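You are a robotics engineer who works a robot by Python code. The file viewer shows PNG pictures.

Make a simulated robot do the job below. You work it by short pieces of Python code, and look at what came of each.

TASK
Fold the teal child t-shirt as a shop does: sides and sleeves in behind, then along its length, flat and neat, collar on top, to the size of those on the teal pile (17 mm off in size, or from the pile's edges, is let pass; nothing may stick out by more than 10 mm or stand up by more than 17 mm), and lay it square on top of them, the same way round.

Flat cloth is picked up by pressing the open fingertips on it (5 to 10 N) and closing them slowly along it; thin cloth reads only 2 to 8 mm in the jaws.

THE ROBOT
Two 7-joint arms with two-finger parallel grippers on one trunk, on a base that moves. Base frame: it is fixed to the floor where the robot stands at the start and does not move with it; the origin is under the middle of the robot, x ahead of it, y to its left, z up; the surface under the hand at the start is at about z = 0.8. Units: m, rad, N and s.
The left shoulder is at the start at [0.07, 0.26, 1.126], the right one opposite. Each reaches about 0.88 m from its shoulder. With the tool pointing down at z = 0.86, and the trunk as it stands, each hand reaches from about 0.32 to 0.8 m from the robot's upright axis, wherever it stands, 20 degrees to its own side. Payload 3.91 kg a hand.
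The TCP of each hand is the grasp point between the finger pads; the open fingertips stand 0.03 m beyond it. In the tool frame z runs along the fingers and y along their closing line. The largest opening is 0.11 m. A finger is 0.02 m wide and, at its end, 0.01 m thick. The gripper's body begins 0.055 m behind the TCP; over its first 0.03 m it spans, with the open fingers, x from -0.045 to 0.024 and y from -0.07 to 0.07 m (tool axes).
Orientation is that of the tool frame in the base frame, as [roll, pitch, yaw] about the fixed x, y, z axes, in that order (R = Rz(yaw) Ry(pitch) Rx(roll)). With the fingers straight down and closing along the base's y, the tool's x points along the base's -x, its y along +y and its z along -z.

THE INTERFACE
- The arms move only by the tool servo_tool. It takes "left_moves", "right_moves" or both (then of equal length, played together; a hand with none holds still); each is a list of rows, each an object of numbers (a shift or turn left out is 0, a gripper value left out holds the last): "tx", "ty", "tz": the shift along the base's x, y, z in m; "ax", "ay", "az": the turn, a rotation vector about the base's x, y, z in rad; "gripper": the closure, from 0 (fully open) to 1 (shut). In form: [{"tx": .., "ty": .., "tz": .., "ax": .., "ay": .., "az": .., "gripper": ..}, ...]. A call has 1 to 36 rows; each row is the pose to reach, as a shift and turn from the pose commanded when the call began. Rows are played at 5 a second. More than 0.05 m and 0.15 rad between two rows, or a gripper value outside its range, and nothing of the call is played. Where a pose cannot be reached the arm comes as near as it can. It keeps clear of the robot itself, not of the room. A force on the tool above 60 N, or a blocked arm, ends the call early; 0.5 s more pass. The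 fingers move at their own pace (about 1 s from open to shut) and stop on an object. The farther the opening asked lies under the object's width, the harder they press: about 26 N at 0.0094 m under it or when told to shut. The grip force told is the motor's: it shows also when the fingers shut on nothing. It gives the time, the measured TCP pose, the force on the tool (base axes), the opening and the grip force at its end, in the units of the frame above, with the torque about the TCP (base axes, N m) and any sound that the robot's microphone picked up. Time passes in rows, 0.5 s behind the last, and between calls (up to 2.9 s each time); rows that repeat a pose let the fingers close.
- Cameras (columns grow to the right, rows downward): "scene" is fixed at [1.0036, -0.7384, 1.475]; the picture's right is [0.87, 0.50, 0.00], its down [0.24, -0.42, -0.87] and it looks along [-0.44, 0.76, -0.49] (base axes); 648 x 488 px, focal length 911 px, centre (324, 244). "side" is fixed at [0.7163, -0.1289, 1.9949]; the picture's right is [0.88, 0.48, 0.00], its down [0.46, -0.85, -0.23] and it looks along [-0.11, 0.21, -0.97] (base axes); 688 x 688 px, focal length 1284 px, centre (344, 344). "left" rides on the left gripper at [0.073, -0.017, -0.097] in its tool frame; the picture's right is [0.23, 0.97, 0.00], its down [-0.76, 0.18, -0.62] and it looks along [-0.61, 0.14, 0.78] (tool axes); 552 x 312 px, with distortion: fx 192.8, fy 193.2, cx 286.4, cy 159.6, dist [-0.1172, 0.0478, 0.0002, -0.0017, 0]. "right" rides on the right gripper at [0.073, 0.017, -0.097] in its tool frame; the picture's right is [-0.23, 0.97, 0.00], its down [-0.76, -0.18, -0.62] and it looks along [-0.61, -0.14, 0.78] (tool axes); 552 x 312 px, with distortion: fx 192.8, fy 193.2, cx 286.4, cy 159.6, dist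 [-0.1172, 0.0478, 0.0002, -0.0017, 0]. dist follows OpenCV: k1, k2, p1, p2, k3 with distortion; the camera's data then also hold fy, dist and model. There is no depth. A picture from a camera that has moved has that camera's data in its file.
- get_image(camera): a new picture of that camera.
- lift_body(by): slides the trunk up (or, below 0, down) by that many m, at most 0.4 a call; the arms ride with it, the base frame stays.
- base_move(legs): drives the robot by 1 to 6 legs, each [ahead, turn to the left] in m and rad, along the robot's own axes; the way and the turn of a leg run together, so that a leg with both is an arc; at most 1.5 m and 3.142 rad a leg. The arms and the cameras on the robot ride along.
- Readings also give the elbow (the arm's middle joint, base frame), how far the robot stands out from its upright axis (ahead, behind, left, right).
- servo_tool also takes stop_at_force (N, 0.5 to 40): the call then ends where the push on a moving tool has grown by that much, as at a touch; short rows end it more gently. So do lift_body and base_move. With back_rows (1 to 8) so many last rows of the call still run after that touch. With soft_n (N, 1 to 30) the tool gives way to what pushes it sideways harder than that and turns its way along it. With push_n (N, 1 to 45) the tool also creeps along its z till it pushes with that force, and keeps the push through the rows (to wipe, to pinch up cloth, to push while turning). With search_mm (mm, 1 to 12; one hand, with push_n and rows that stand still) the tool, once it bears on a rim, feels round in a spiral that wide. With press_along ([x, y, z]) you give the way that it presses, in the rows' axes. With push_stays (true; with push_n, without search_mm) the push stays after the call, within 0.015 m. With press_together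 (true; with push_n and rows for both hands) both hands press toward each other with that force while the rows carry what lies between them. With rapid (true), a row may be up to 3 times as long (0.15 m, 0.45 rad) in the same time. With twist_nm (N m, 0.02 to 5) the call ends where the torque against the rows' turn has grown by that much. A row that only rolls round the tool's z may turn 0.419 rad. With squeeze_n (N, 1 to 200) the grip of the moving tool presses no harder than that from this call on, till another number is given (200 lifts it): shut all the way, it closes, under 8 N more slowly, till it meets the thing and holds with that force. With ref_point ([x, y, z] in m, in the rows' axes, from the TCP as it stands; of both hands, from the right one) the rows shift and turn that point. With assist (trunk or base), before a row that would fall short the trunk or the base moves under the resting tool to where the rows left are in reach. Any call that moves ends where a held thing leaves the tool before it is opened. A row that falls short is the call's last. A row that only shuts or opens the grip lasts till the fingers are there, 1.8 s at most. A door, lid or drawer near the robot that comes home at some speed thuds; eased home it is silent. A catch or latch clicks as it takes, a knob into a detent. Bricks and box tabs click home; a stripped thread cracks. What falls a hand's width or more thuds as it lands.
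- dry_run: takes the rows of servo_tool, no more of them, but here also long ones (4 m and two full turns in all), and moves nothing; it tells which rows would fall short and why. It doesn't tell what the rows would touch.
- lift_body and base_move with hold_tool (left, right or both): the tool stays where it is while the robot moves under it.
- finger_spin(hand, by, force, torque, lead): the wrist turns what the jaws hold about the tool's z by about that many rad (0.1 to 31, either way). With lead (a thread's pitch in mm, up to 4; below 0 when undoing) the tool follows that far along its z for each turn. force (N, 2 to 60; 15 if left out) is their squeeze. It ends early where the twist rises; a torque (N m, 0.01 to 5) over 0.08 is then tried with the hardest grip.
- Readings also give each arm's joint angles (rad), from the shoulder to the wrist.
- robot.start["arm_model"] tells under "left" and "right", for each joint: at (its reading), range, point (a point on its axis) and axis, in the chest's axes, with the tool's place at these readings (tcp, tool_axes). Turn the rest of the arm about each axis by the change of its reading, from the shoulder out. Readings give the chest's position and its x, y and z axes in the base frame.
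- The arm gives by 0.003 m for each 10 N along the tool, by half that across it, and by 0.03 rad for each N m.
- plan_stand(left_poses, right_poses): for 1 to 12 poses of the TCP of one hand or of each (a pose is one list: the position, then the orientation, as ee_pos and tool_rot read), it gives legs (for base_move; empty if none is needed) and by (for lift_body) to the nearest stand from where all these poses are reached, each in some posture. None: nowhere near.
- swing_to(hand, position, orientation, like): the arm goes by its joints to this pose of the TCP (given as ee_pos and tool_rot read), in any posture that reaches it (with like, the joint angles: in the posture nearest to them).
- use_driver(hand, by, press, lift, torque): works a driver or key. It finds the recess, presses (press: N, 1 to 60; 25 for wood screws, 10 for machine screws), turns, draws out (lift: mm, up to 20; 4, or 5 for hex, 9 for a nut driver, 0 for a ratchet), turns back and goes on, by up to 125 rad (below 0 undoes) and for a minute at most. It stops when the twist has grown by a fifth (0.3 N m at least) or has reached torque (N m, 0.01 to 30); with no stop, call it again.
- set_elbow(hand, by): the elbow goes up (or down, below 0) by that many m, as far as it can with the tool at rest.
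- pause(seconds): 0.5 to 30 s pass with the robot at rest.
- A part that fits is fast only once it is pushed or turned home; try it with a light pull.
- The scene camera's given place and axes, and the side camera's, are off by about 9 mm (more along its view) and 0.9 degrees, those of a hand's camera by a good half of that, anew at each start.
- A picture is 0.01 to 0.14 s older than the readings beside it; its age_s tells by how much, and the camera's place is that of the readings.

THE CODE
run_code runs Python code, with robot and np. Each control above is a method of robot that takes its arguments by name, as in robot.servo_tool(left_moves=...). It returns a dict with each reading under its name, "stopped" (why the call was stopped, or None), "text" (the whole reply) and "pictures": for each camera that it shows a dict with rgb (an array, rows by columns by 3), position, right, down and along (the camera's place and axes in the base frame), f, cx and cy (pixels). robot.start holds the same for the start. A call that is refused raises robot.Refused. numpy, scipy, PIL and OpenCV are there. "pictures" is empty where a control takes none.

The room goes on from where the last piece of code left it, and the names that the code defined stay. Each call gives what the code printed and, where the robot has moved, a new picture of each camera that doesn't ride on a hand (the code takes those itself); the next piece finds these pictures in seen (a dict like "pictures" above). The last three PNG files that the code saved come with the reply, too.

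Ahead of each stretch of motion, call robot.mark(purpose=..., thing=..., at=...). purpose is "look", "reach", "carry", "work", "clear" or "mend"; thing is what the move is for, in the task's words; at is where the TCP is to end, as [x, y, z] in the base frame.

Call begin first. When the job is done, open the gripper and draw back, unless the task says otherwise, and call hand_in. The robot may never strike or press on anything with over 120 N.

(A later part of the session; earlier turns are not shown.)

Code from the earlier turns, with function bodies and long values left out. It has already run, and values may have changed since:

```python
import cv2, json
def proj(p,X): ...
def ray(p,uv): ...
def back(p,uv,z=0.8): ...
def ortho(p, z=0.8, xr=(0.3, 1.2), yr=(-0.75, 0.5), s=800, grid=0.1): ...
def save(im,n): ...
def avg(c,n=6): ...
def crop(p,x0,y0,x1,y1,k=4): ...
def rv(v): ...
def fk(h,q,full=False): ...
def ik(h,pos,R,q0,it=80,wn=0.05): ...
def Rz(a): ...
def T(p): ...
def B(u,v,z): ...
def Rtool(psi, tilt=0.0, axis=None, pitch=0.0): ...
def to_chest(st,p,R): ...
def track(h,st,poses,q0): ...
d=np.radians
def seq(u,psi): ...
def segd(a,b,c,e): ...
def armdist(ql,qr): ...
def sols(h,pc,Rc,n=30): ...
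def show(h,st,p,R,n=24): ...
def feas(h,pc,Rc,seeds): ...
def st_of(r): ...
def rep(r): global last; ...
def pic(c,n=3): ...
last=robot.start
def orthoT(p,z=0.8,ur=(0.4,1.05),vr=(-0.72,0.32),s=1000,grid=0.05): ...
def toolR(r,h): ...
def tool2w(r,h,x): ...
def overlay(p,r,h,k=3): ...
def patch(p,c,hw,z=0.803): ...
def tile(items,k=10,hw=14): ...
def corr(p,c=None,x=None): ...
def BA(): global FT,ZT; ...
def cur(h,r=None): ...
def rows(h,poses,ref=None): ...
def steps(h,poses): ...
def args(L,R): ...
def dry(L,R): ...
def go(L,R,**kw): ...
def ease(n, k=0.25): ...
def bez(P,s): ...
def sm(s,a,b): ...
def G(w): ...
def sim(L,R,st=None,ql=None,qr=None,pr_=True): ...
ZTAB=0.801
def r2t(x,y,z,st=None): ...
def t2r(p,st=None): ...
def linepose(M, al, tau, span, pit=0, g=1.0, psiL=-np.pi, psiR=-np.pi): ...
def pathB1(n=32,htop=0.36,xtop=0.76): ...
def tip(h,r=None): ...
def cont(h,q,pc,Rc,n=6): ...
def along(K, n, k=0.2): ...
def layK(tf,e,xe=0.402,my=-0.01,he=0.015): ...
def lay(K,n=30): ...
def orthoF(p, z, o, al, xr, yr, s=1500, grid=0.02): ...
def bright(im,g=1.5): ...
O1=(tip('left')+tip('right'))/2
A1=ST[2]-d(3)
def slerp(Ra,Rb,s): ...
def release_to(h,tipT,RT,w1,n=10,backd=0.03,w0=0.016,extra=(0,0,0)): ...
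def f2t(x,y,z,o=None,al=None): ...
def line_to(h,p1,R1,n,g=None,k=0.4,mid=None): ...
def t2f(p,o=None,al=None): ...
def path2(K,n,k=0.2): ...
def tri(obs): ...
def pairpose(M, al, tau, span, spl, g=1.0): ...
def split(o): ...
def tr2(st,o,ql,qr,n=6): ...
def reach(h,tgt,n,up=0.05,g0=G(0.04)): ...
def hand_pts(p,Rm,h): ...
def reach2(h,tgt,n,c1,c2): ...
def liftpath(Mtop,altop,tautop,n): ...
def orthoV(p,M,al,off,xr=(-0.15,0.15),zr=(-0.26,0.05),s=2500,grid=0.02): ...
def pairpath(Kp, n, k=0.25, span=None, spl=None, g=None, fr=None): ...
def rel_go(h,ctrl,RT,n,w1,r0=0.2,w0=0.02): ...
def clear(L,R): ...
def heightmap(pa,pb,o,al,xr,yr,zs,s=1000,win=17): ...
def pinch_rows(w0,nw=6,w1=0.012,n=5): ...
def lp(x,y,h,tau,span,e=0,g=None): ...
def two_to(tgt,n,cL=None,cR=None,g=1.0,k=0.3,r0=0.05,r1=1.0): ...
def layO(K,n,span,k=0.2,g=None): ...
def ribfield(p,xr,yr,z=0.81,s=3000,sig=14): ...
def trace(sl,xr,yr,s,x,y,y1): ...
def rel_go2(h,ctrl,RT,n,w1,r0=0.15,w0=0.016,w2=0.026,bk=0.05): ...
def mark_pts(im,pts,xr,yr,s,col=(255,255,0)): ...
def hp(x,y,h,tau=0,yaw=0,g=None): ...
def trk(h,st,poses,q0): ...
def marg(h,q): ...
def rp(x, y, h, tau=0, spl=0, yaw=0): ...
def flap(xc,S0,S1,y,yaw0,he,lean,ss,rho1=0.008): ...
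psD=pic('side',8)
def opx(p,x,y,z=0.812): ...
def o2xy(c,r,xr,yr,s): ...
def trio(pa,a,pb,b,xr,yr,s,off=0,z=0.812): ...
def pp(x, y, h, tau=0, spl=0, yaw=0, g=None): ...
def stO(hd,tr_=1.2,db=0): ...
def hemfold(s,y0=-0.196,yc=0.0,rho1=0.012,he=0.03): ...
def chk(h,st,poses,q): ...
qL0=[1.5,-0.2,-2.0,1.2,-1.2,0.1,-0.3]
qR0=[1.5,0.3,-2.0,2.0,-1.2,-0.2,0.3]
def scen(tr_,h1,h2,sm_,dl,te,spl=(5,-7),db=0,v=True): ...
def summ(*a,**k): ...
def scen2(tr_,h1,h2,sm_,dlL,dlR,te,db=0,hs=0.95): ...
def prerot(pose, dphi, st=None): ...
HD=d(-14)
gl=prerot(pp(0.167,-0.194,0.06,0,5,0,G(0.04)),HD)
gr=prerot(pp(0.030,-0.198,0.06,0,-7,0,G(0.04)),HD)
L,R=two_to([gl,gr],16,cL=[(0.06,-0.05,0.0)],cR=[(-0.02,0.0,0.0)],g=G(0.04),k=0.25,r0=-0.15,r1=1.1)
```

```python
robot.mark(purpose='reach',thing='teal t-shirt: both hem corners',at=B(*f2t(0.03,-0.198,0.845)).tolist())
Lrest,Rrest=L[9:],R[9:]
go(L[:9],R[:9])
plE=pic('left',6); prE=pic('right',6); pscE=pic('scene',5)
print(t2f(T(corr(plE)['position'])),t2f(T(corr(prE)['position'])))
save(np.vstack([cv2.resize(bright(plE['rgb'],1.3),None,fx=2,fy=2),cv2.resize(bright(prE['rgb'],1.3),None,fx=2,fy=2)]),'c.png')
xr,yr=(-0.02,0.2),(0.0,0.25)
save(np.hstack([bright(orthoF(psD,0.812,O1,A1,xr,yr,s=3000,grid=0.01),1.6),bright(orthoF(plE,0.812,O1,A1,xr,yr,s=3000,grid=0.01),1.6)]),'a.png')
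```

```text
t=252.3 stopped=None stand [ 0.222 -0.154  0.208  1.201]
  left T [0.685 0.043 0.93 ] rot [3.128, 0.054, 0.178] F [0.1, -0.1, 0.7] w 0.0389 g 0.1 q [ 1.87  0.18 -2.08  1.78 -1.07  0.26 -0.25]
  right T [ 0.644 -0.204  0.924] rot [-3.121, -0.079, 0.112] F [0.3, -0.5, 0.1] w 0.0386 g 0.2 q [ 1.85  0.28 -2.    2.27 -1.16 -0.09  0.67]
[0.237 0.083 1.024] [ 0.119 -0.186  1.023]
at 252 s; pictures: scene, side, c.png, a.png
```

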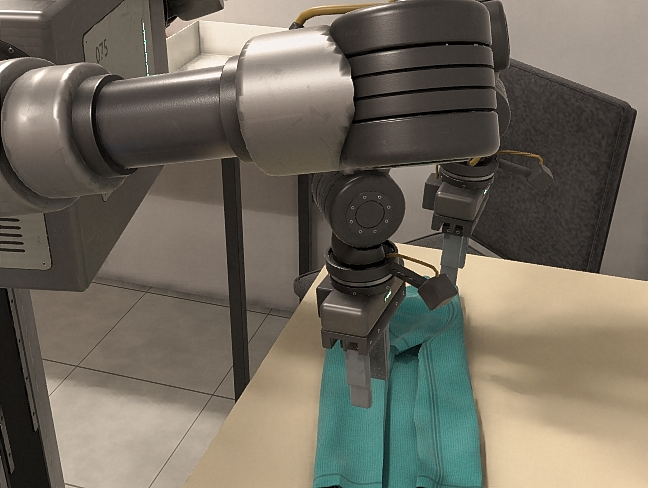

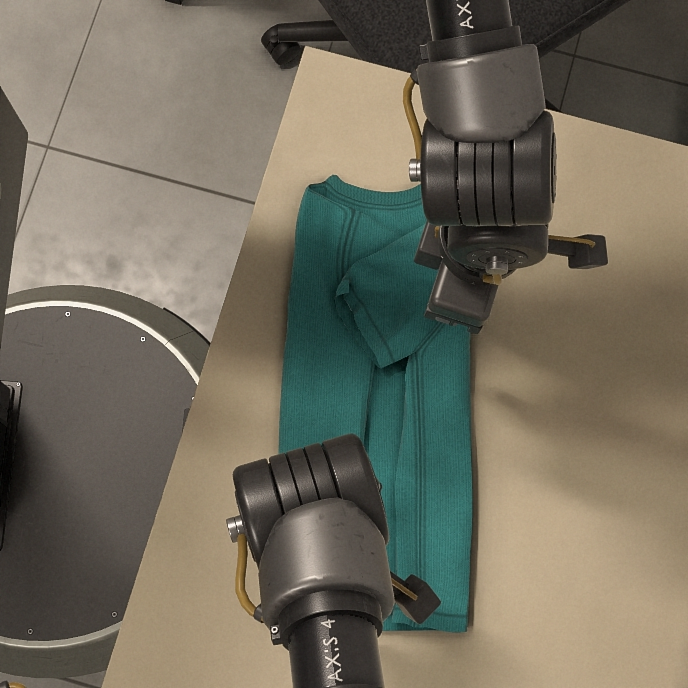

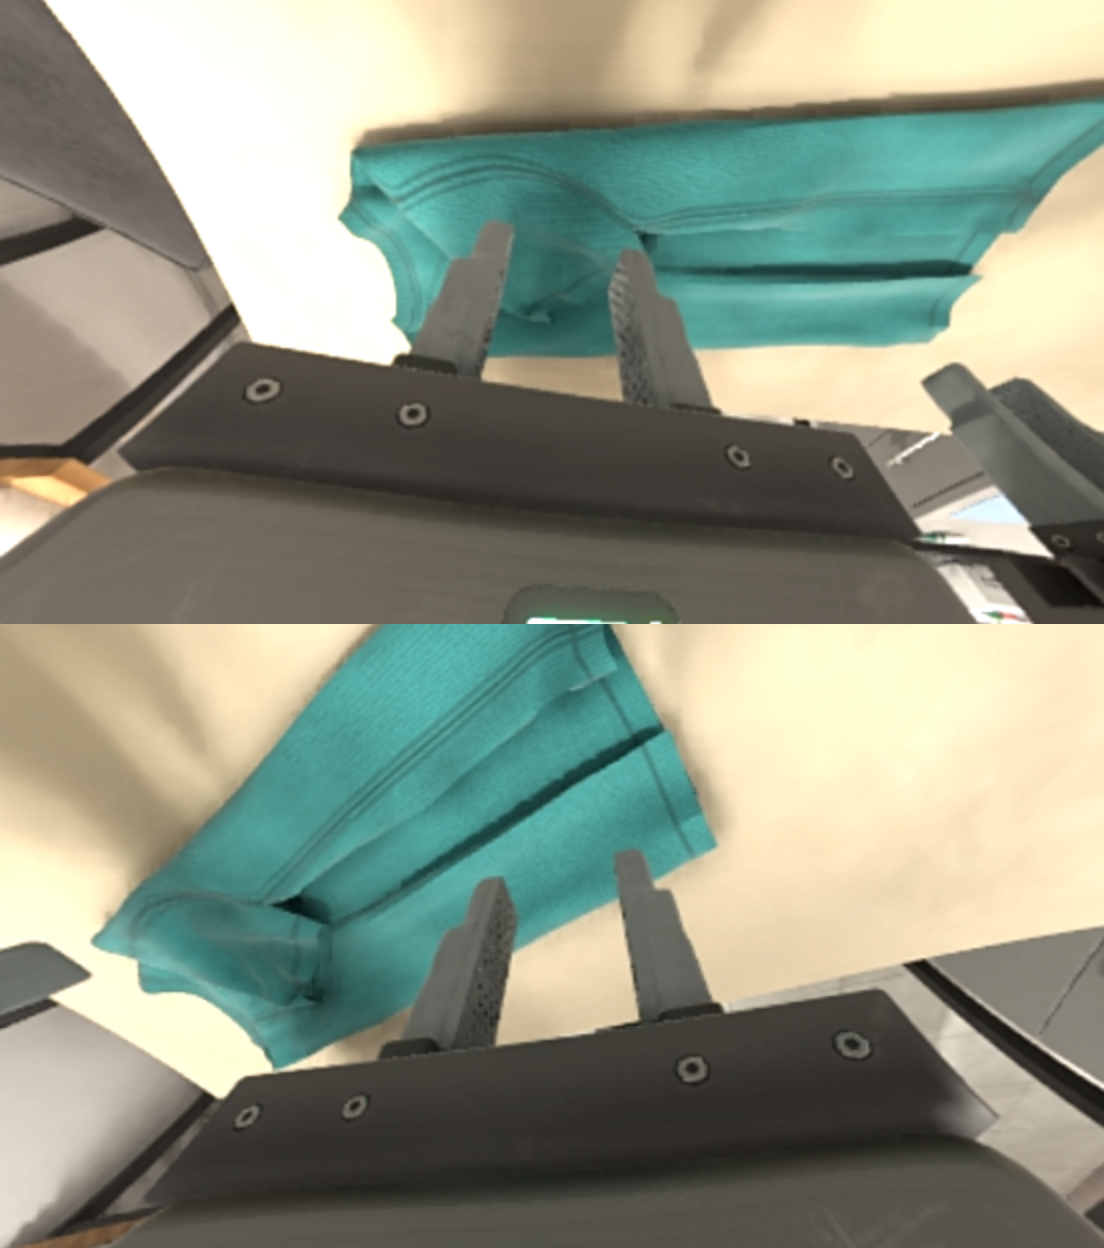

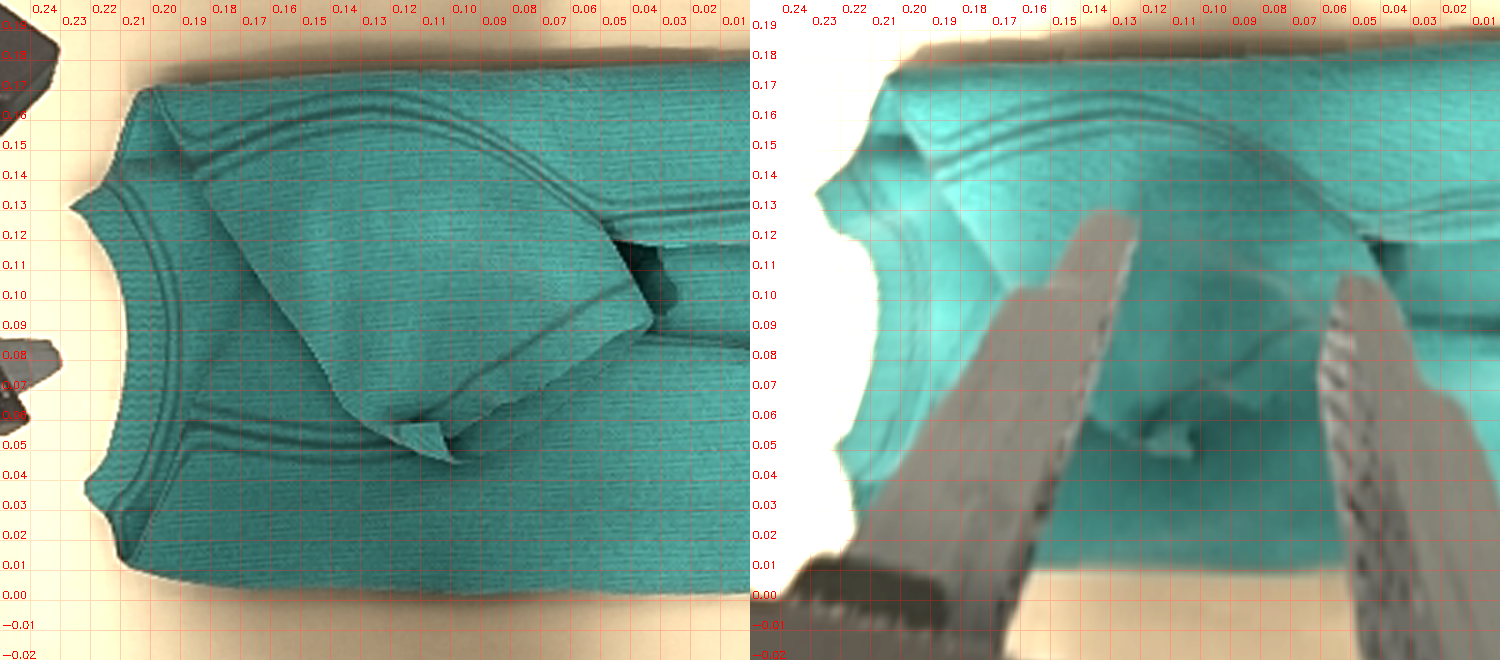

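```python
for n_,a_,b_ in (('far collar tip',(68,207),(815,194)),('far flap corner',(157,87),(897,72)),('L sh seam',(192,165),(927,168)),('armpit',(612,232),(1362,232)),('hook',(437,423),(1188,432)),('hook2',(458,462),(1193,457))):
    print(n_,trio(psD,a_,plE,b_,xr,yr,3000,750))
zs=np.arange(0.80,0.86,0.001)
for pa,pb in ((psD,plE),(psD,prE),(psD,pscE)):
    hm,sc=heightmap(pa,pb,O1,A1,(0.0,0.19),(-0.2,0.23),zs,s=1000,win=21)
    print(np.where(sc>0.4,((hm-ZTAB)*1000).round(),-9).astype(int)[8::14,8::16])
save(bright(crop(prE,30,90,200,230,6),1.5),'a.png'); save(bright(crop(pscE,370,270,490,390,7),1.5),'b.png')
```

```text
far collar tip (array([0.132, 0.231]), np.float64(0.005), [array([ 0.8, -1.3]), array([1.2, 0.3])])
far flap corner (array([0.173, 0.203]), np.float64(0.0032), [array([ 1.3, -2.2]), array([2.4, 0.7])])
L sh seam (array([0.145, 0.187]), np.float64(0.015), [array([ 0.8, -2. ]), array([1.9, 0.2])])
armpit (array([0.123, 0.046]), np.float64(0.0109), [array([-0.,  0.]), array([-0., -0.])])
hook (array([0.059, 0.103]), np.float64(0.0144), [array([-0. , -0.2]), array([ 0.1, -0. ])])
hook2 (array([0.045, 0.101]), np.float64(0.0075), [array([-0.3, -2.3]), array([ 1.4, -0.5])])
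[[-9 -9 -1 -1 -1 -1 -1 -1 -1 -1 -1 -1 -1 -1 -1 -1 -1  0  0  0  0 -1 -1 -1 -1 -1 -1]
 [-9 33 47  9 12 13 -1 -1 -1 -1 -1 -1 -1 -1 -9  1  0  1  0  0  0  0  2 -9  5 -9 -9]
 [-9 -9 -9 10 12 14 14 13 13 14 16 14 13 12 10  8  8  8 -9  2  1  1 10 -9 -9 -9  8]
 [-9 -9 10 10 12 14 -9 12 13 14 16 15 12 10 10 10  9  8  5 -9 -9  1  9 -9 -9 -9 -9]
 [14 -9 -9 18 18 -9 -9 -9 15 17 17  9  9 11 10 45 43 40 -9 -9 -9 -9 -9 -9 -9 -9 -9]
 [ 8  6 -9 18 -9 -9 -9 -9 -9 17  8  9  9 10  9 45 43 -1 39 -9 -9 19 22 -9 -9 -9 -9]
 [ 8  8 11 -9 -9 -9 -9 -9 -9 -9 -9  7 -9  4  3  2  1 -1 -1 -9 -9 32 33 55 54 -9 -9]
 [10 18 22 28 -9 -9 -9  6  9  8 -9 -9 -9  4  3  3  2  0 -1 -9 -9 -9 -9 -9 -9  3  3]
 [-9 -9 -9 -9 -9 -9 15  8 57 12 -9 -9 -9  4  6  3  2 13 12 -9 -9 56 57 57 -9  0  1]
 [-9 -9 -9 -9 -9 -9 16 13 10 13 -9 -9 -9 -9 -9 -9  6 -9 -9 -9 -9 -9 -9 42 -9 -1 -1]
 [-9 -9 -9 -9 -9 -9 15 13 -9 -9 -9 -9 -9 -9 -9 -9  7  7 -9 -9 -9 -9 41 42 -9 -9 -9]
 [-9 -9 -9 -9 -9 -9 -9 -9 -9 -9 -9 -9 -9 -9 -9 -9 -9 -9 -9 -9 -9  3 -9 -9 -9 -9 18]
 [-9 -9 25 -9 -9 -9 -9 -1 45 47 -9 -9 -9 -9 -9 -9 -1 -1 -1 -1 -9  3  4 -9 -9 -9  6]]
[[16 -9  9 12 16  8 14 16 21 27 23  8  9 12 14 13 11 13 17 17  3 -9 -9 -9 -9 -9 -9]
 [16 -9 17 16 20 20 -9 -9 19 23 20 12 12 13 16 15 14 16 -9 -9 -9 -9 -9 -9 -9 -9 -9]
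 [-9 -9 -9 -9 -9 -9 -9 -9 -9 19 21 -9 -9 -9 -9 -9 -9 -9 -9 45 -9 48  6 -9 -9 -9 -9]
 [16 -9 -9 -9 -9 -9 -9 -9 -9 -9 21 -9 -9 -9 -9 52 54 53 58 -9 -9 -9 16 -9 -9 -9 -9]
 [17 -9 -9 -9 -9 -9 -9 -9 -9 -9 21 21 -9 -9 -9 -9 -9 -9 -9 -9 -9 -9 -9 -9 -9 -9 -9]
 [-9  3 -9 -9 30 -9 37 -9 -9 -9 -9 20 -9 -9 -9 -9 -9 -9 -9 -9 -9 -9 -9 -9 -9 -9 -9]
 [ 3  3 -9 -9 13 -9 51 52 -9 -9 26 -9 17 -1 -1 -1 -1 -1 -1 -9 -9 -9 -9 -9 -9 -9 -9]
 [ 4  3 -9 21 11 -9 -9 53 -9 -9 26 -9 -1 -1 -1 -1 -1 -1 -1 -9 -9 -9 -1 -9 -9 -9 -9]
 [ 4  4 -9 -9 -9 -9 -9 -9 -9 -9  9 -9 -1 -1 -1 -1 -1 -1 -1 -9 -9 -9 -9 -9 -9 -9 -9]
 [ 5  4 -9 -1 -9 -9 -9 -9 -9 -9 -9 -9 -9 -9 -9 -9 -9 -9 -9 -9 -9 -9 -9 -9 -9 -9 -9]
 [-9 -9 -9  0 -9 -9 13 14 -9 -9 -9 -9 -9 -9 -9 -9 -9 -9 -9 -9 -9 -9 -9 -9 -9 -9 -9]
 [-9 -9 -9 -9 -9 -9 -9 -9 -9 -9 -9 -9 -9 -9 -9 -9 -9 -9 -9 -9 -9 -9 -9 -9 -9 -9 -9]
 [-9 -9  5  1 -9 -9 -9 -9 46 48 -9 -9 -9 -9 -9 -9 -9 -9 -9 -9 -9 -1  1 -9 -9 -9 -9]]
[[-9 -9 -1  2 -1 -1 -1 -1  9 -1  9 -1  1 -1 -1  3  3  6  7 10  9 -1  5  5  8 19 41]
 [-9 -9 -9 -9  7 -9 26 -9 -9 -1  9 20  1 19  9  4  1 13 13 12 12 13 15 -9 -9  9  8]
 [-9 -9 -9 -9 -9 -9 26 21 21 25 25 23 20 19 17 15 14 14 13 11 10 11 -9 -9 -9 -9 -9]
 [-9 -9 -9 -9 -9 -9 -9 19 21 24 25 24 21 18 17 17 16 15 11 -9 -9 55 -9 -9 -9 -9 -9]
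 [-9 -9 -9 -9 -9 -9 -9 -9 -9 -9 24 23 20 18 18 18 16 14 10 -9 -9 50 -9 -9 -9 -9 -9]
 [-9 -9 -9 -9 -9 -9 -9 -9 -9 -9 23 21 20  4 12  4 11  3  9 -9 -9 -9 -9 -9 -9 -9 -9]
 [55 -9 -9 -9 -9 -9 -9 -9 -9 -9 -9 20 19  4  4  3  4  3 24 40 -9 -9 -9 -9 -9 -9 -9]
 [54 -9 -9 -9 -9 -9 -9 -9 -9 -9 -9 -9 23  7 -1 -1  8 15 16 40 -9 -9  5 -9 -9 -9 -9]
 [-9 -9 -9 -9 -9 -9 58 -9 -9 -9 -9 -9 -9 -9 -9 -1  8 15 -1 -9 -9 -9 -9 -9 -9 -9 -9]
 [-9 -9 -9 -9 -9 -9 -9 -9 -9 -9 -9 -9 -9 -9 -9 -9 -9 -9 -9 -9 -9 58 -9 -9 -9 -9 -9]
 [-9 -9 -9 -9 -9 -9 -9 -9 -9 -9 -9 -9 -9 -9 -9 -9 -9 -9 -9 -9 -9 -9 -9 -9 -9 -9 -9]
 [-9 -9 -9 -9 -9 -9 -9 -9 -9 -9 -9 -9 -9 12 11 -9 -9 14 15 -9 -9 -9 -9 -9 -9 -9 -9]
 [-9 -9 -9 -9 -9 -9 -9 -9 -9 -9 -9 -9 -9  5 11 11 11  9  2 36 37 41 45 -9 -9 -9 34]]
at 252 s; pictures: a.png, b.png
```

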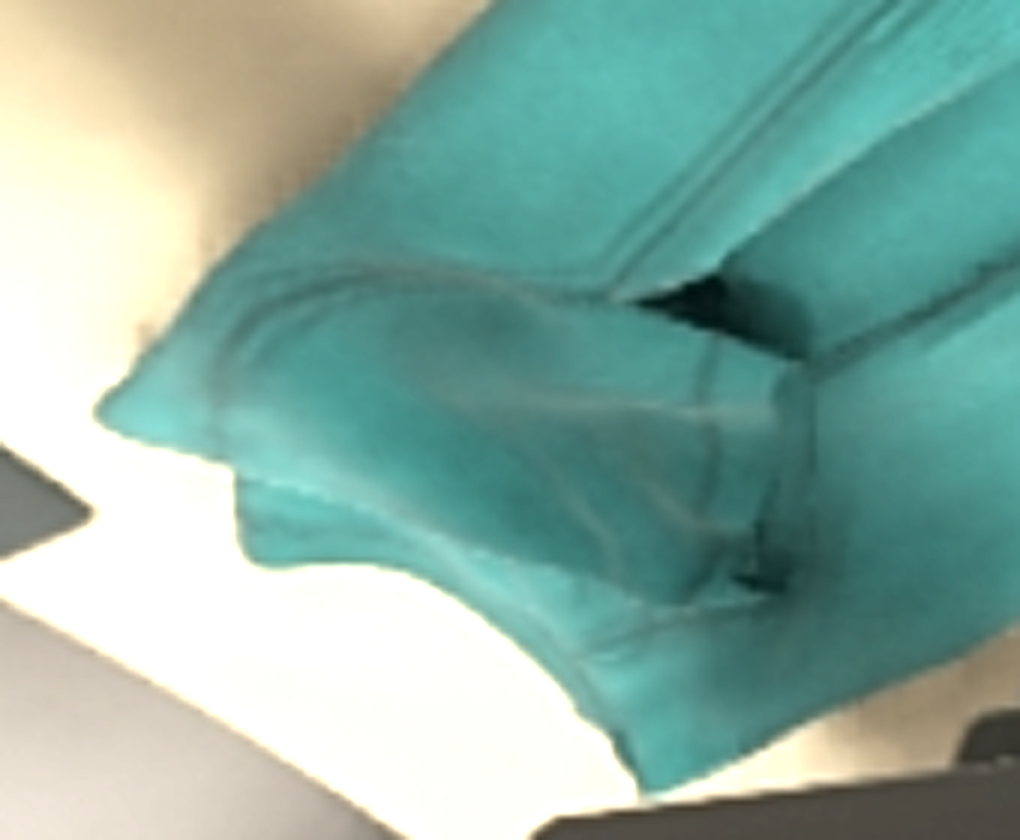

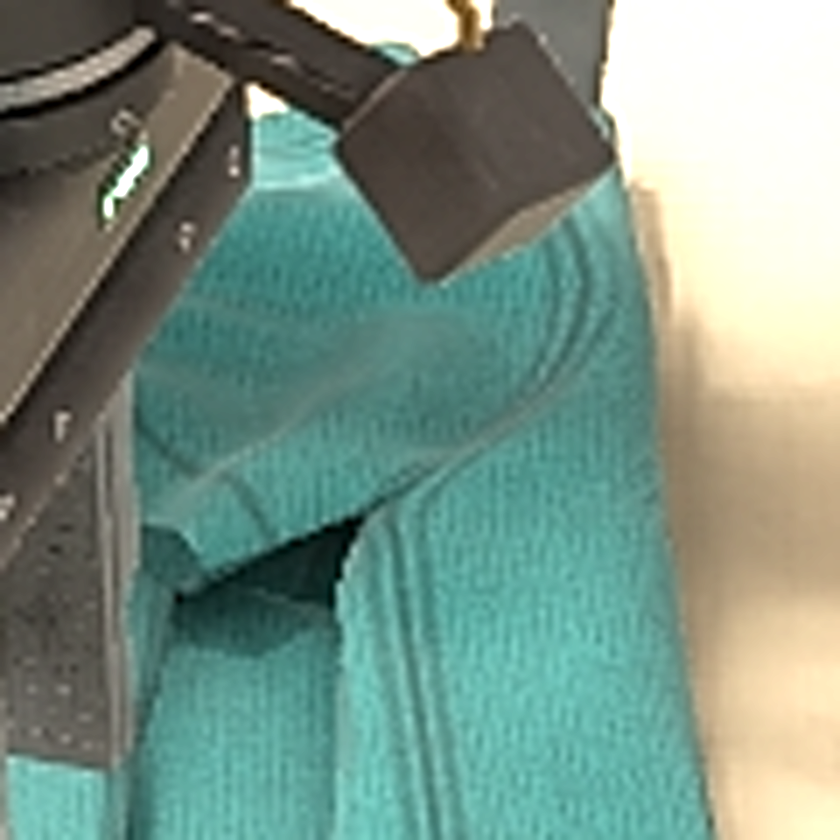

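```python
print(steps('left',Lrest),steps('right',Rrest))
go(Lrest,Rrest)
r=robot.base_move(legs=[[0.0,float(HD)]]); rep(r)
pl_=pic('left',4); pr_=pic('right',4)
print(t2f(tip('left')),t2f(tip('right')))
xr,yr=(-0.02,0.22),(-0.25,-0.1)
save(np.hstack([mark_pts(bright(orthoF(p,0.808,O1,A1,xr,yr,s=3000,grid=0.01),1.4),[t2f(tip(h))[:2] for h in ('left','right')],xr,yr,3000) for p in (pl_,pr_)]),'a.png')
save(np.vstack([cv2.resize(pl_['rgb'],None,fx=1.6,fy=1.6),cv2.resize(pr_['rgb'],None,fx=1.6,fy=1.6)]),'c.png')
```

```text
(np.float64(0.031158038042861637), 0.11500978183318254) (np.float64(0.010291473864405465), 0.12731994342278866)
t=254.4 stopped=None stand [ 0.222 -0.154  0.208  1.201]
  left T [ 0.757 -0.098  0.892] rot [-3.142, 0.093, 0.665] F [0.4, 0.2, 0.2] w 0.0389 g 0.0 q [ 1.7  -0.24 -2.07  1.12 -1.13  0.43  0.08]
  right T [ 0.63  -0.165  0.891] rot [-3.138, -0.117, 0.665] F [0.4, -0.6, 0.4] w 0.0386 g 0.1 q [ 1.76  0.17 -2.01  2.22 -1.15 -0.21  0.17]
t=255.8 stopped=None stand [ 0.225 -0.155 -0.035  1.201]
  left T [ 0.755 -0.23   0.891] rot [-3.141, 0.092, 0.417] F [0.1, -0.1, 0.3] w 0.0389 g 0.0 q [ 1.7  -0.24 -2.06  1.12 -1.13  0.43  0.08]
  right T [ 0.615 -0.264  0.891] rot [-3.138, -0.117, 0.417] F [0.3, -0.4, 0.0] w 0.0386 g 0.1 q [ 1.76  0.18 -2.01  2.22 -1.15 -0.21  0.17]
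[ 0.167 -0.194  0.861] [ 0.029 -0.199  0.861]
at 256 s; pictures: scene, side, a.png, c.png
```

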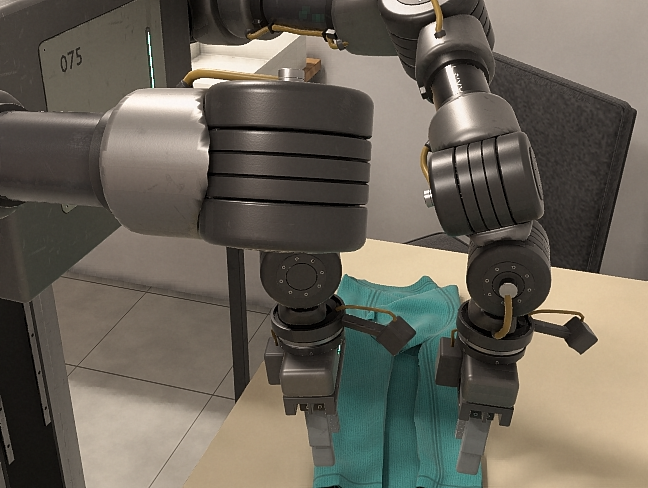

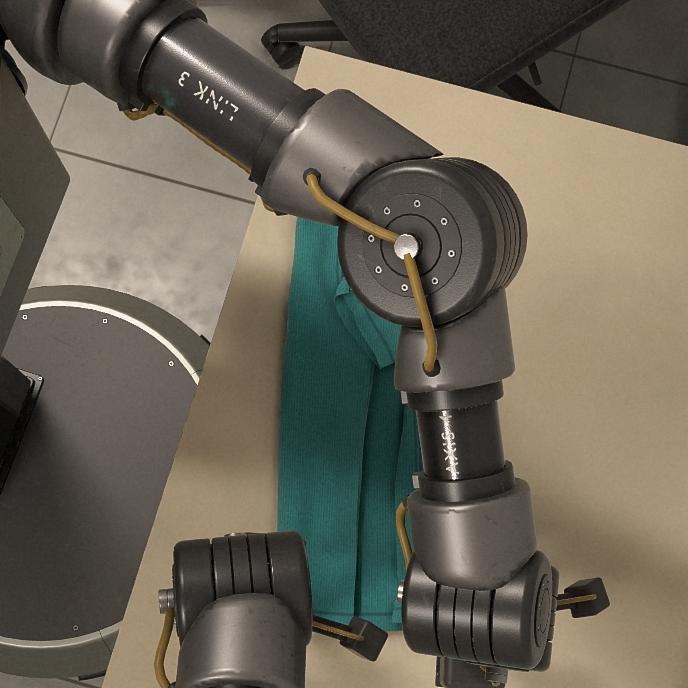

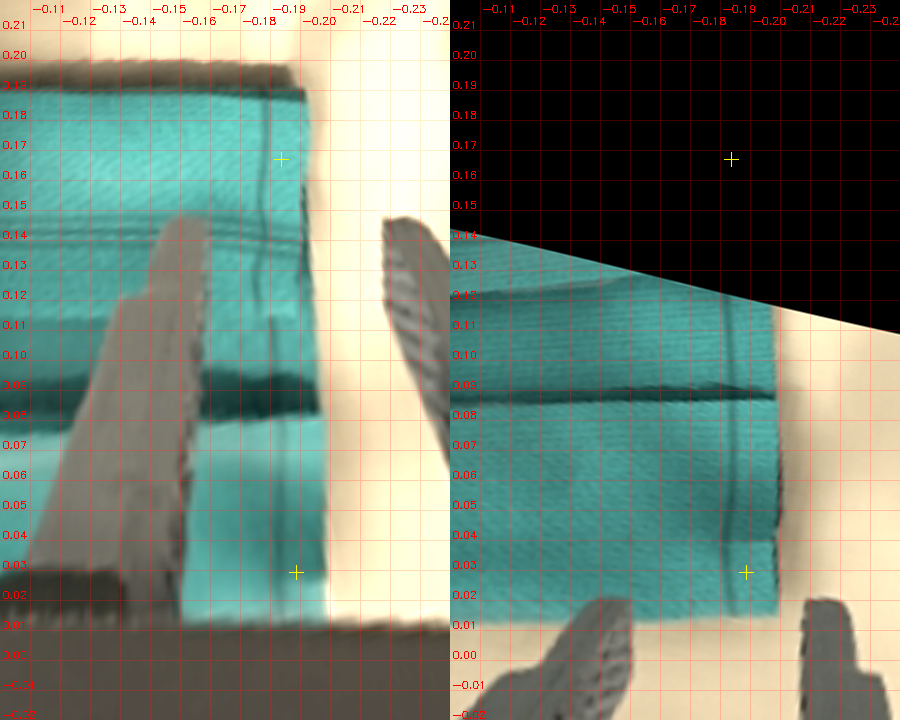

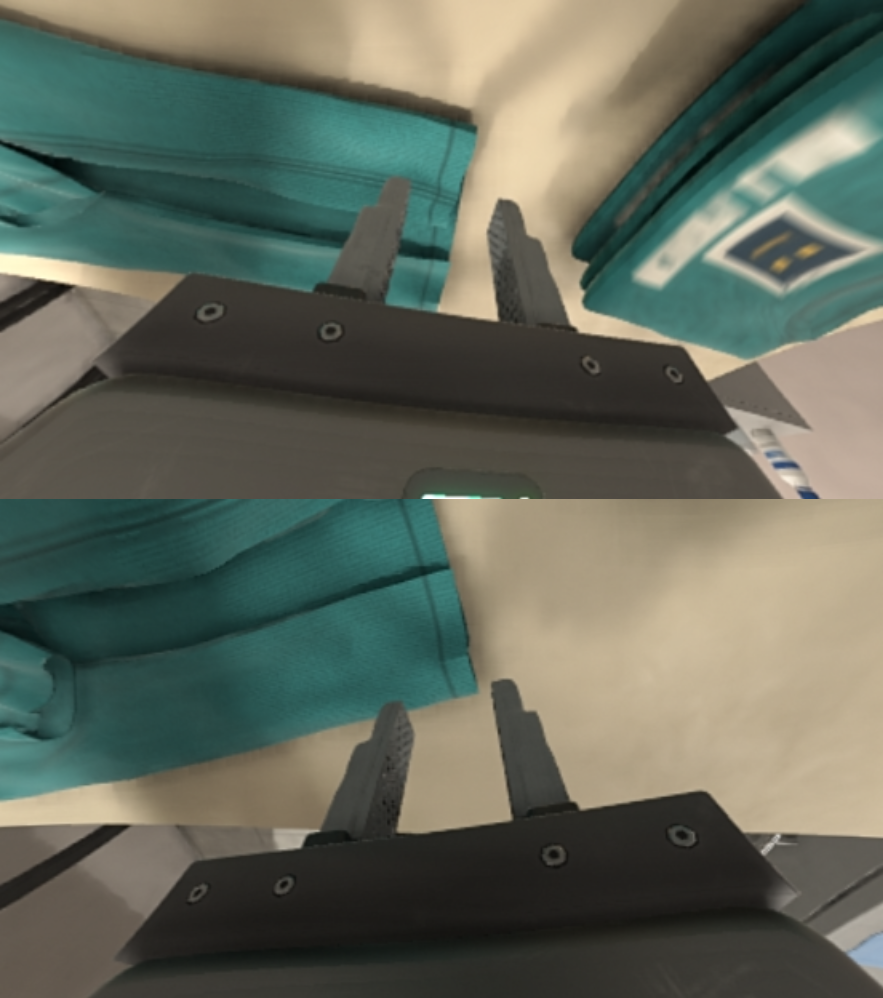

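```python
gl=pp(0.168,-0.192,0.014,0,5,1); gr=pp(0.031,-0.198,0.014,0,-7,1)
L=line_to('left',gl[0],gl[1],5); R=line_to('right',gr[0],gr[1],5)
t=robot.dry_run(**args(L,R))['text']; print(t,clear(L,R))
if t=='every row is in reach':
    robot.mark(purpose='reach',thing='teal t-shirt: pinch both hem corners',at=B(*f2t(0.028,-0.198,0.834)).tolist())
    go(L,R)
    pr=pinch_rows(0.04,nw=6,w1=0.014)
    r=robot.servo_tool(left_moves=pr,right_moves=pr,push_n=7); rep(r)
    ps=pic('side',3); psc=pic('scene',3); pl_=pic('left'); pr_=pic('right')
    save(bright(orthoF(psc,0.806,O1,A1,(-0.05,0.28),(-0.25,0.26),s=2000),1.3),'a.png')
    save(np.vstack([cv2.resize(pl_['rgb'],None,fx=1.6,fy=1.6),cv2.resize(pr_['rgb'],None,fx=1.6,fy=1.6)]),'c.png')
    print(t2f(tip('left')),t2f(tip('right')))
```

```text
every row is in reach [0.018, 0.018, 0.018, 0.018, 0.018]
t=257.8 stopped=None stand [ 0.225 -0.155 -0.035  1.201]
  left T [ 0.755 -0.228  0.845] rot [-3.14, 0.084, 0.436] F [0.3, -0.3, 0.5] w 0.0389 g 0.1 q [ 1.61 -0.26 -2.11  1.07 -1.09  0.38  0.07]
  right T [ 0.616 -0.263  0.845] rot [-3.136, -0.124, 0.435] F [0.3, -0.7, -0.1] w 0.0386 g 0.0 q [ 1.64  0.16 -2.06  2.14 -1.13 -0.31  0.09]
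t=266.4 stopped=None stand [ 0.225 -0.155 -0.035  1.201]
  left T [ 0.753 -0.228  0.835] rot [3.14, 0.08, 0.438] F [-0.1, 0.4, 7.2] w 0.0059 g 4.7 q [ 1.59 -0.26 -2.11  1.06 -1.08  0.36  0.07]
  right T [ 0.617 -0.261  0.834] rot [-3.136, -0.12, 0.436] F [-0.1, 0.0, 7.2] w 0.0062 g 4.7 q [ 1.62  0.16 -2.07  2.11 -1.12 -0.33  0.06]
[ 0.166 -0.192  0.805] [ 0.032 -0.196  0.804]
at 266 s; pictures: scene, side, a.png, c.png
```

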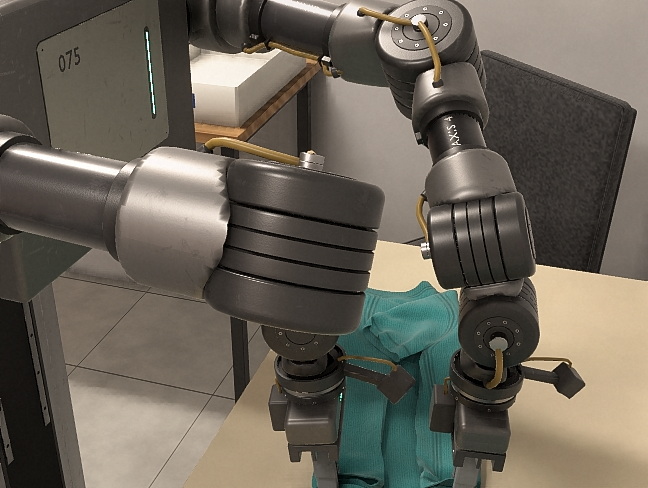

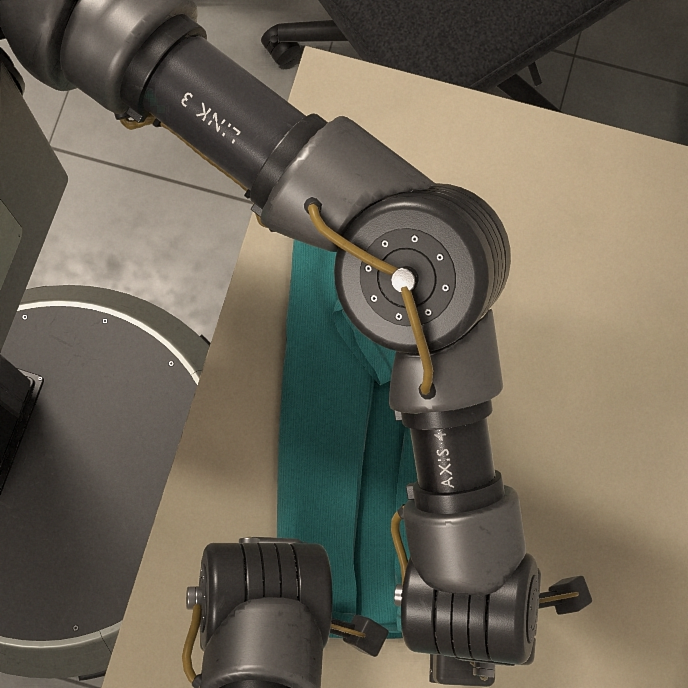

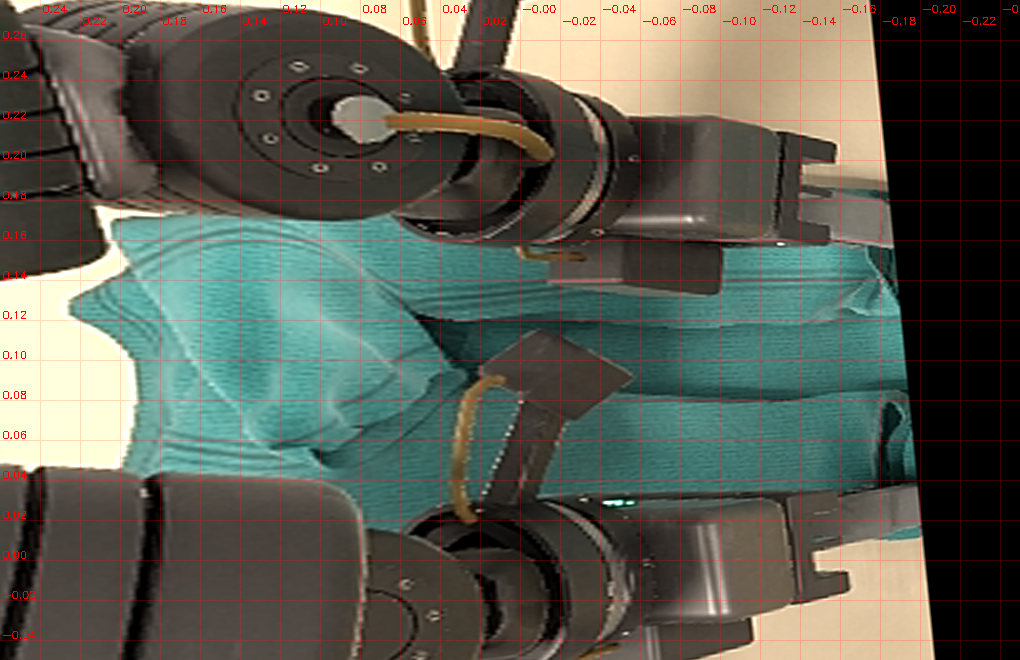

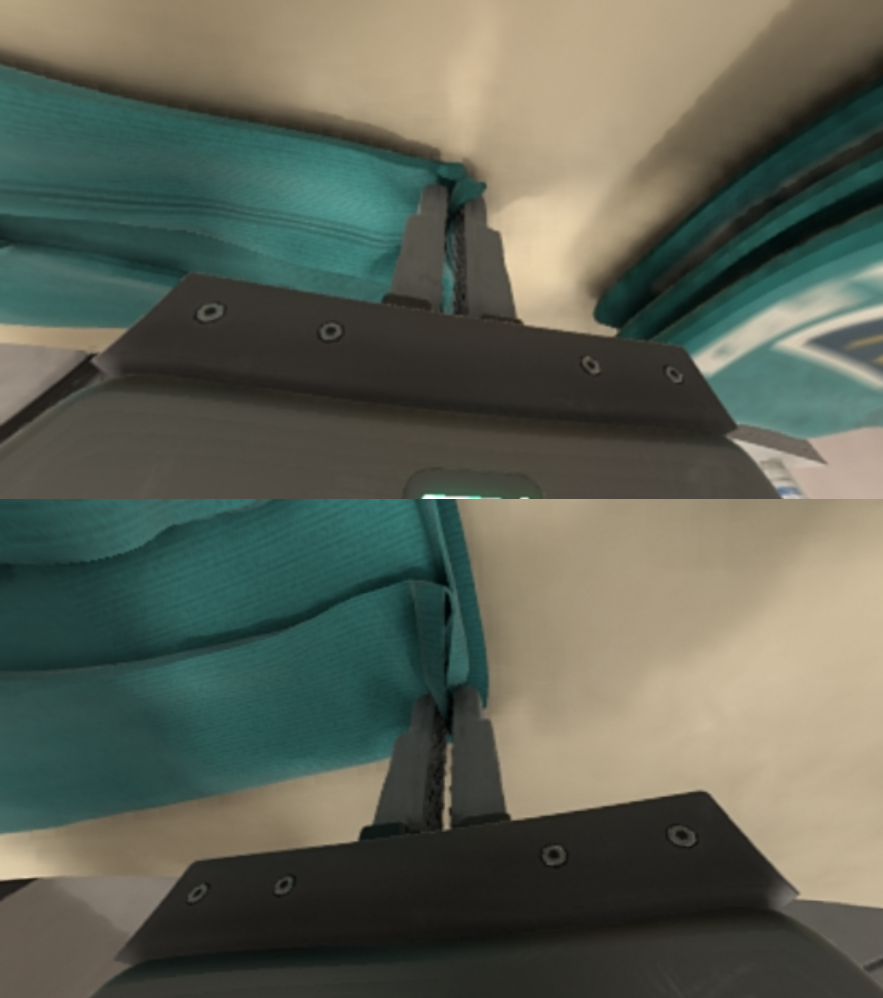

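```python
def HP(s,te=18,dL=8):
    yL,h=hemfold(s,-0.192,0.002); yR,h=hemfold(s,-0.196,0.002)
    tb=te*sm(s,0.55,1.0); dd=dL*np.sin(np.pi*s)**2; sx=-0.009*sm(s,0.1,0.9); yaw=1-3*s
    return pp(0.166+sx,yL,h,tb+dd,5,yaw,1.0),pp(0.032+sx,yR,h,tb,-7,yaw,1.0)
sA=0.5
L,R=split([HP(s) for s in ease(15,0.3)*sA])
print([np.round(t2f(p+Rm[:,2]*0.03),3) for p,Rm,g in R][::2])
print(steps('left',L),steps('right',R),min(clear(L,R)),robot.dry_run(**args(L,R))['text']); a,b=sim(L,R)
qL,qR=a[-1][0],b[-1][0]
for hd,s0,s1 in ((6,0.5,0.72),(24,0.72,1.0)):
    LB,RB=split([HP(s) for s in np.linspace(s0,s1,5)])
    a=trk('left',stO(hd),LB,qL); b=trk('right',stO(hd),RB,qR); qL,qR=a[-1][0],b[-1][0]
    for x,y in zip(a,b): print(hd,x[0].round(2),round(x[1],3),y[0].round(2),round(y[1],3),round(armdist(x[0],y[0]),3))
```

```text
[array([ 0.032, -0.196,  0.81 ]), array([ 0.032, -0.193,  0.838]), array([ 0.032, -0.178,  0.883]), array([ 0.031, -0.15 ,  0.924]), array([ 0.03 , -0.112,  0.956]), array([ 0.029, -0.068,  0.976]), array([ 0.028, -0.033,  0.983]), array([ 0.028, -0.017,  0.984])]
(np.float64(0.02531143703896395), 0.01939029958574655) (np.float64(0.0252520495511818), 0.006266810129866638) 0.014 every row is in reach
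Lerr 0.0 Rerr 0.0 armdist 0.14 q end [ 1.97  0.39 -1.92  1.91 -1.11  0.34  0.21] [ 2.1  -0.26 -1.79  1.98 -1.09  0.22  0.46]
6 [ 1.95 -0.09 -1.92  1.46 -1.08  0.52 -0.07] 0.0 [ 2.12  0.02 -1.86  2.3  -1.09  0.15  0.8 ] 0.0 0.14
6 [ 1.95 -0.02 -1.93  1.53 -1.08  0.5  -0.09] 0.0 [ 2.12 -0.06 -1.85  2.22 -1.09  0.17  0.8 ] 0.0 0.14
6 [ 1.94  0.05 -1.94  1.59 -1.08  0.47 -0.11] 0.0 [ 2.11 -0.14 -1.85  2.12 -1.09  0.2   0.79] 0.0 0.14
6 [ 1.92  0.13 -1.94  1.64 -1.07  0.43 -0.14] 0.0 [ 2.09 -0.23 -1.86  2.   -1.11  0.24  0.76] 0.0 0.14
6 [ 1.89  0.21 -1.95  1.68 -1.06  0.39 -0.18] 0.0 [ 2.06 -0.34 -1.89  1.87 -1.14  0.28  0.72] 0.0 0.14
24 [ 1.87 -0.24 -1.96  1.23 -1.08  0.59 -0.45] 0.0 [ 2.05 -0.07 -1.94  2.17 -1.14  0.21  1.03] 0.0 0.133
24 [ 1.81 -0.16 -1.97  1.27 -1.06  0.54 -0.5 ] 0.0 [ 2.   -0.18 -1.99  2.   -1.16  0.27  0.96] 0.0 0.13
24 [ 1.74 -0.1  -1.97  1.28 -1.03  0.5  -0.57] 0.0 [ 1.93 -0.28 -2.04  1.82 -1.19  0.32  0.88] 0.0 0.127
24 [ 1.66 -0.06 -1.97  1.25 -1.02  0.47 -0.64] 0.0 [ 1.83 -0.36 -2.09  1.67 -1.23  0.33  0.8 ] 0.0 0.124
24 [ 1.59 -0.06 -1.98  1.2  -1.01  0.43 -0.7 ] 0.0 [ 1.73 -0.39 -2.13  1.57 -1.27  0.3   0.75] 0.0 0.122
at 266 s; pictures: scene, side
```

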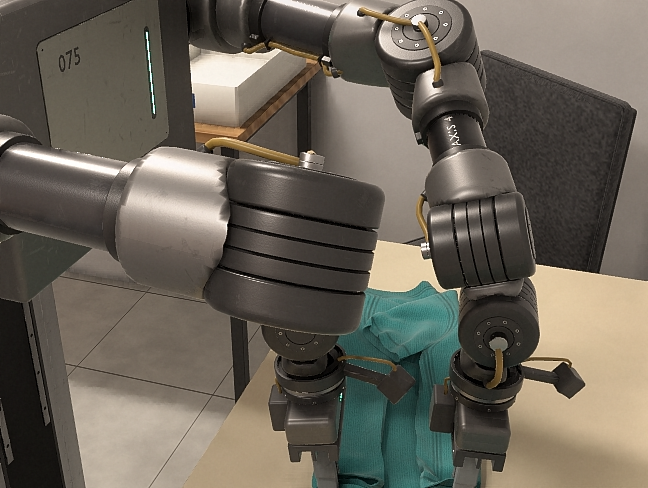

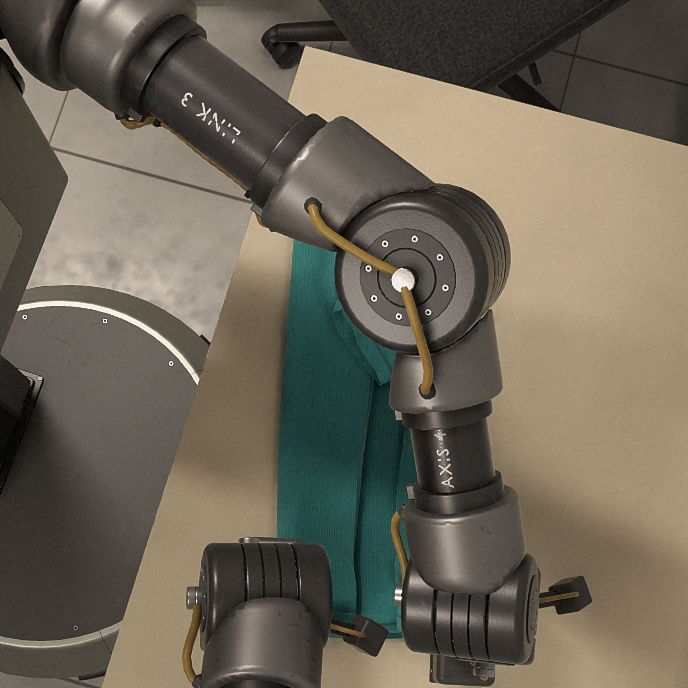

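```python
def HP(s,te=18,dL=8):
    yL,h=hemfold(s,-0.192,0.002); yR,h=hemfold(s,-0.196,0.002)
    tb=te*sm(s,0.55,1.0); dd=dL*np.sin(np.pi*s)**2; sx=-0.009*sm(s,0.1,0.9); yaw=1-3*s; sp=2*sm(s,0,0.3)
    return pp(0.166+sx,yL,h,tb+dd,5+sp,yaw,1.0),pp(0.032+sx,yR,h,tb,-7-sp,yaw,1.0)
L,R=split([HP(s) for s in ease(15,0.3)*sA])
t=robot.dry_run(**args(L,R))['text']; print(t,min(clear(L,R)),clear(L,R)[-1])
if t=='every row is in reach':
    robot.mark(purpose='work',thing='teal t-shirt: fold the hem up to the shoulders',at=B(*HP(1)[1][0]).tolist())
    go(L,R)
    ps=pic('side',2); psc=pic('scene',2); pl_=pic('left'); pr_=pic('right')
    save(np.vstack([cv2.resize(pl_['rgb'],None,fx=1.6,fy=1.6),cv2.resize(pr_['rgb'],None,fx=1.6,fy=1.6)]),'c.png')
    print(t2f(tip('left')),t2f(tip('right')))
```

```text
every row is in reach 0.015 0.023
t=270.0 stopped=None stand [ 0.225 -0.155 -0.035  1.201]
  left T [ 0.714 -0.054  1.01 ] rot [3.004, 0.129, 0.398] F [0.3, -0.1, 0.1] w 0.0034 g 26.0 q [ 1.91  0.4  -1.85  1.86 -1.18  0.37  0.16]
  right T [ 0.575 -0.088  1.01 ] rot [3.136, -0.161, 0.417] F [0.3, -0.8, -0.3] w 0.0031 g 26.5 q [ 2.01 -0.26 -1.7   1.99 -1.25  0.15  0.45]
[ 0.162 -0.018  0.981] [ 0.028 -0.018  0.98 ]
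at 270 s; pictures: scene, side, c.png
```

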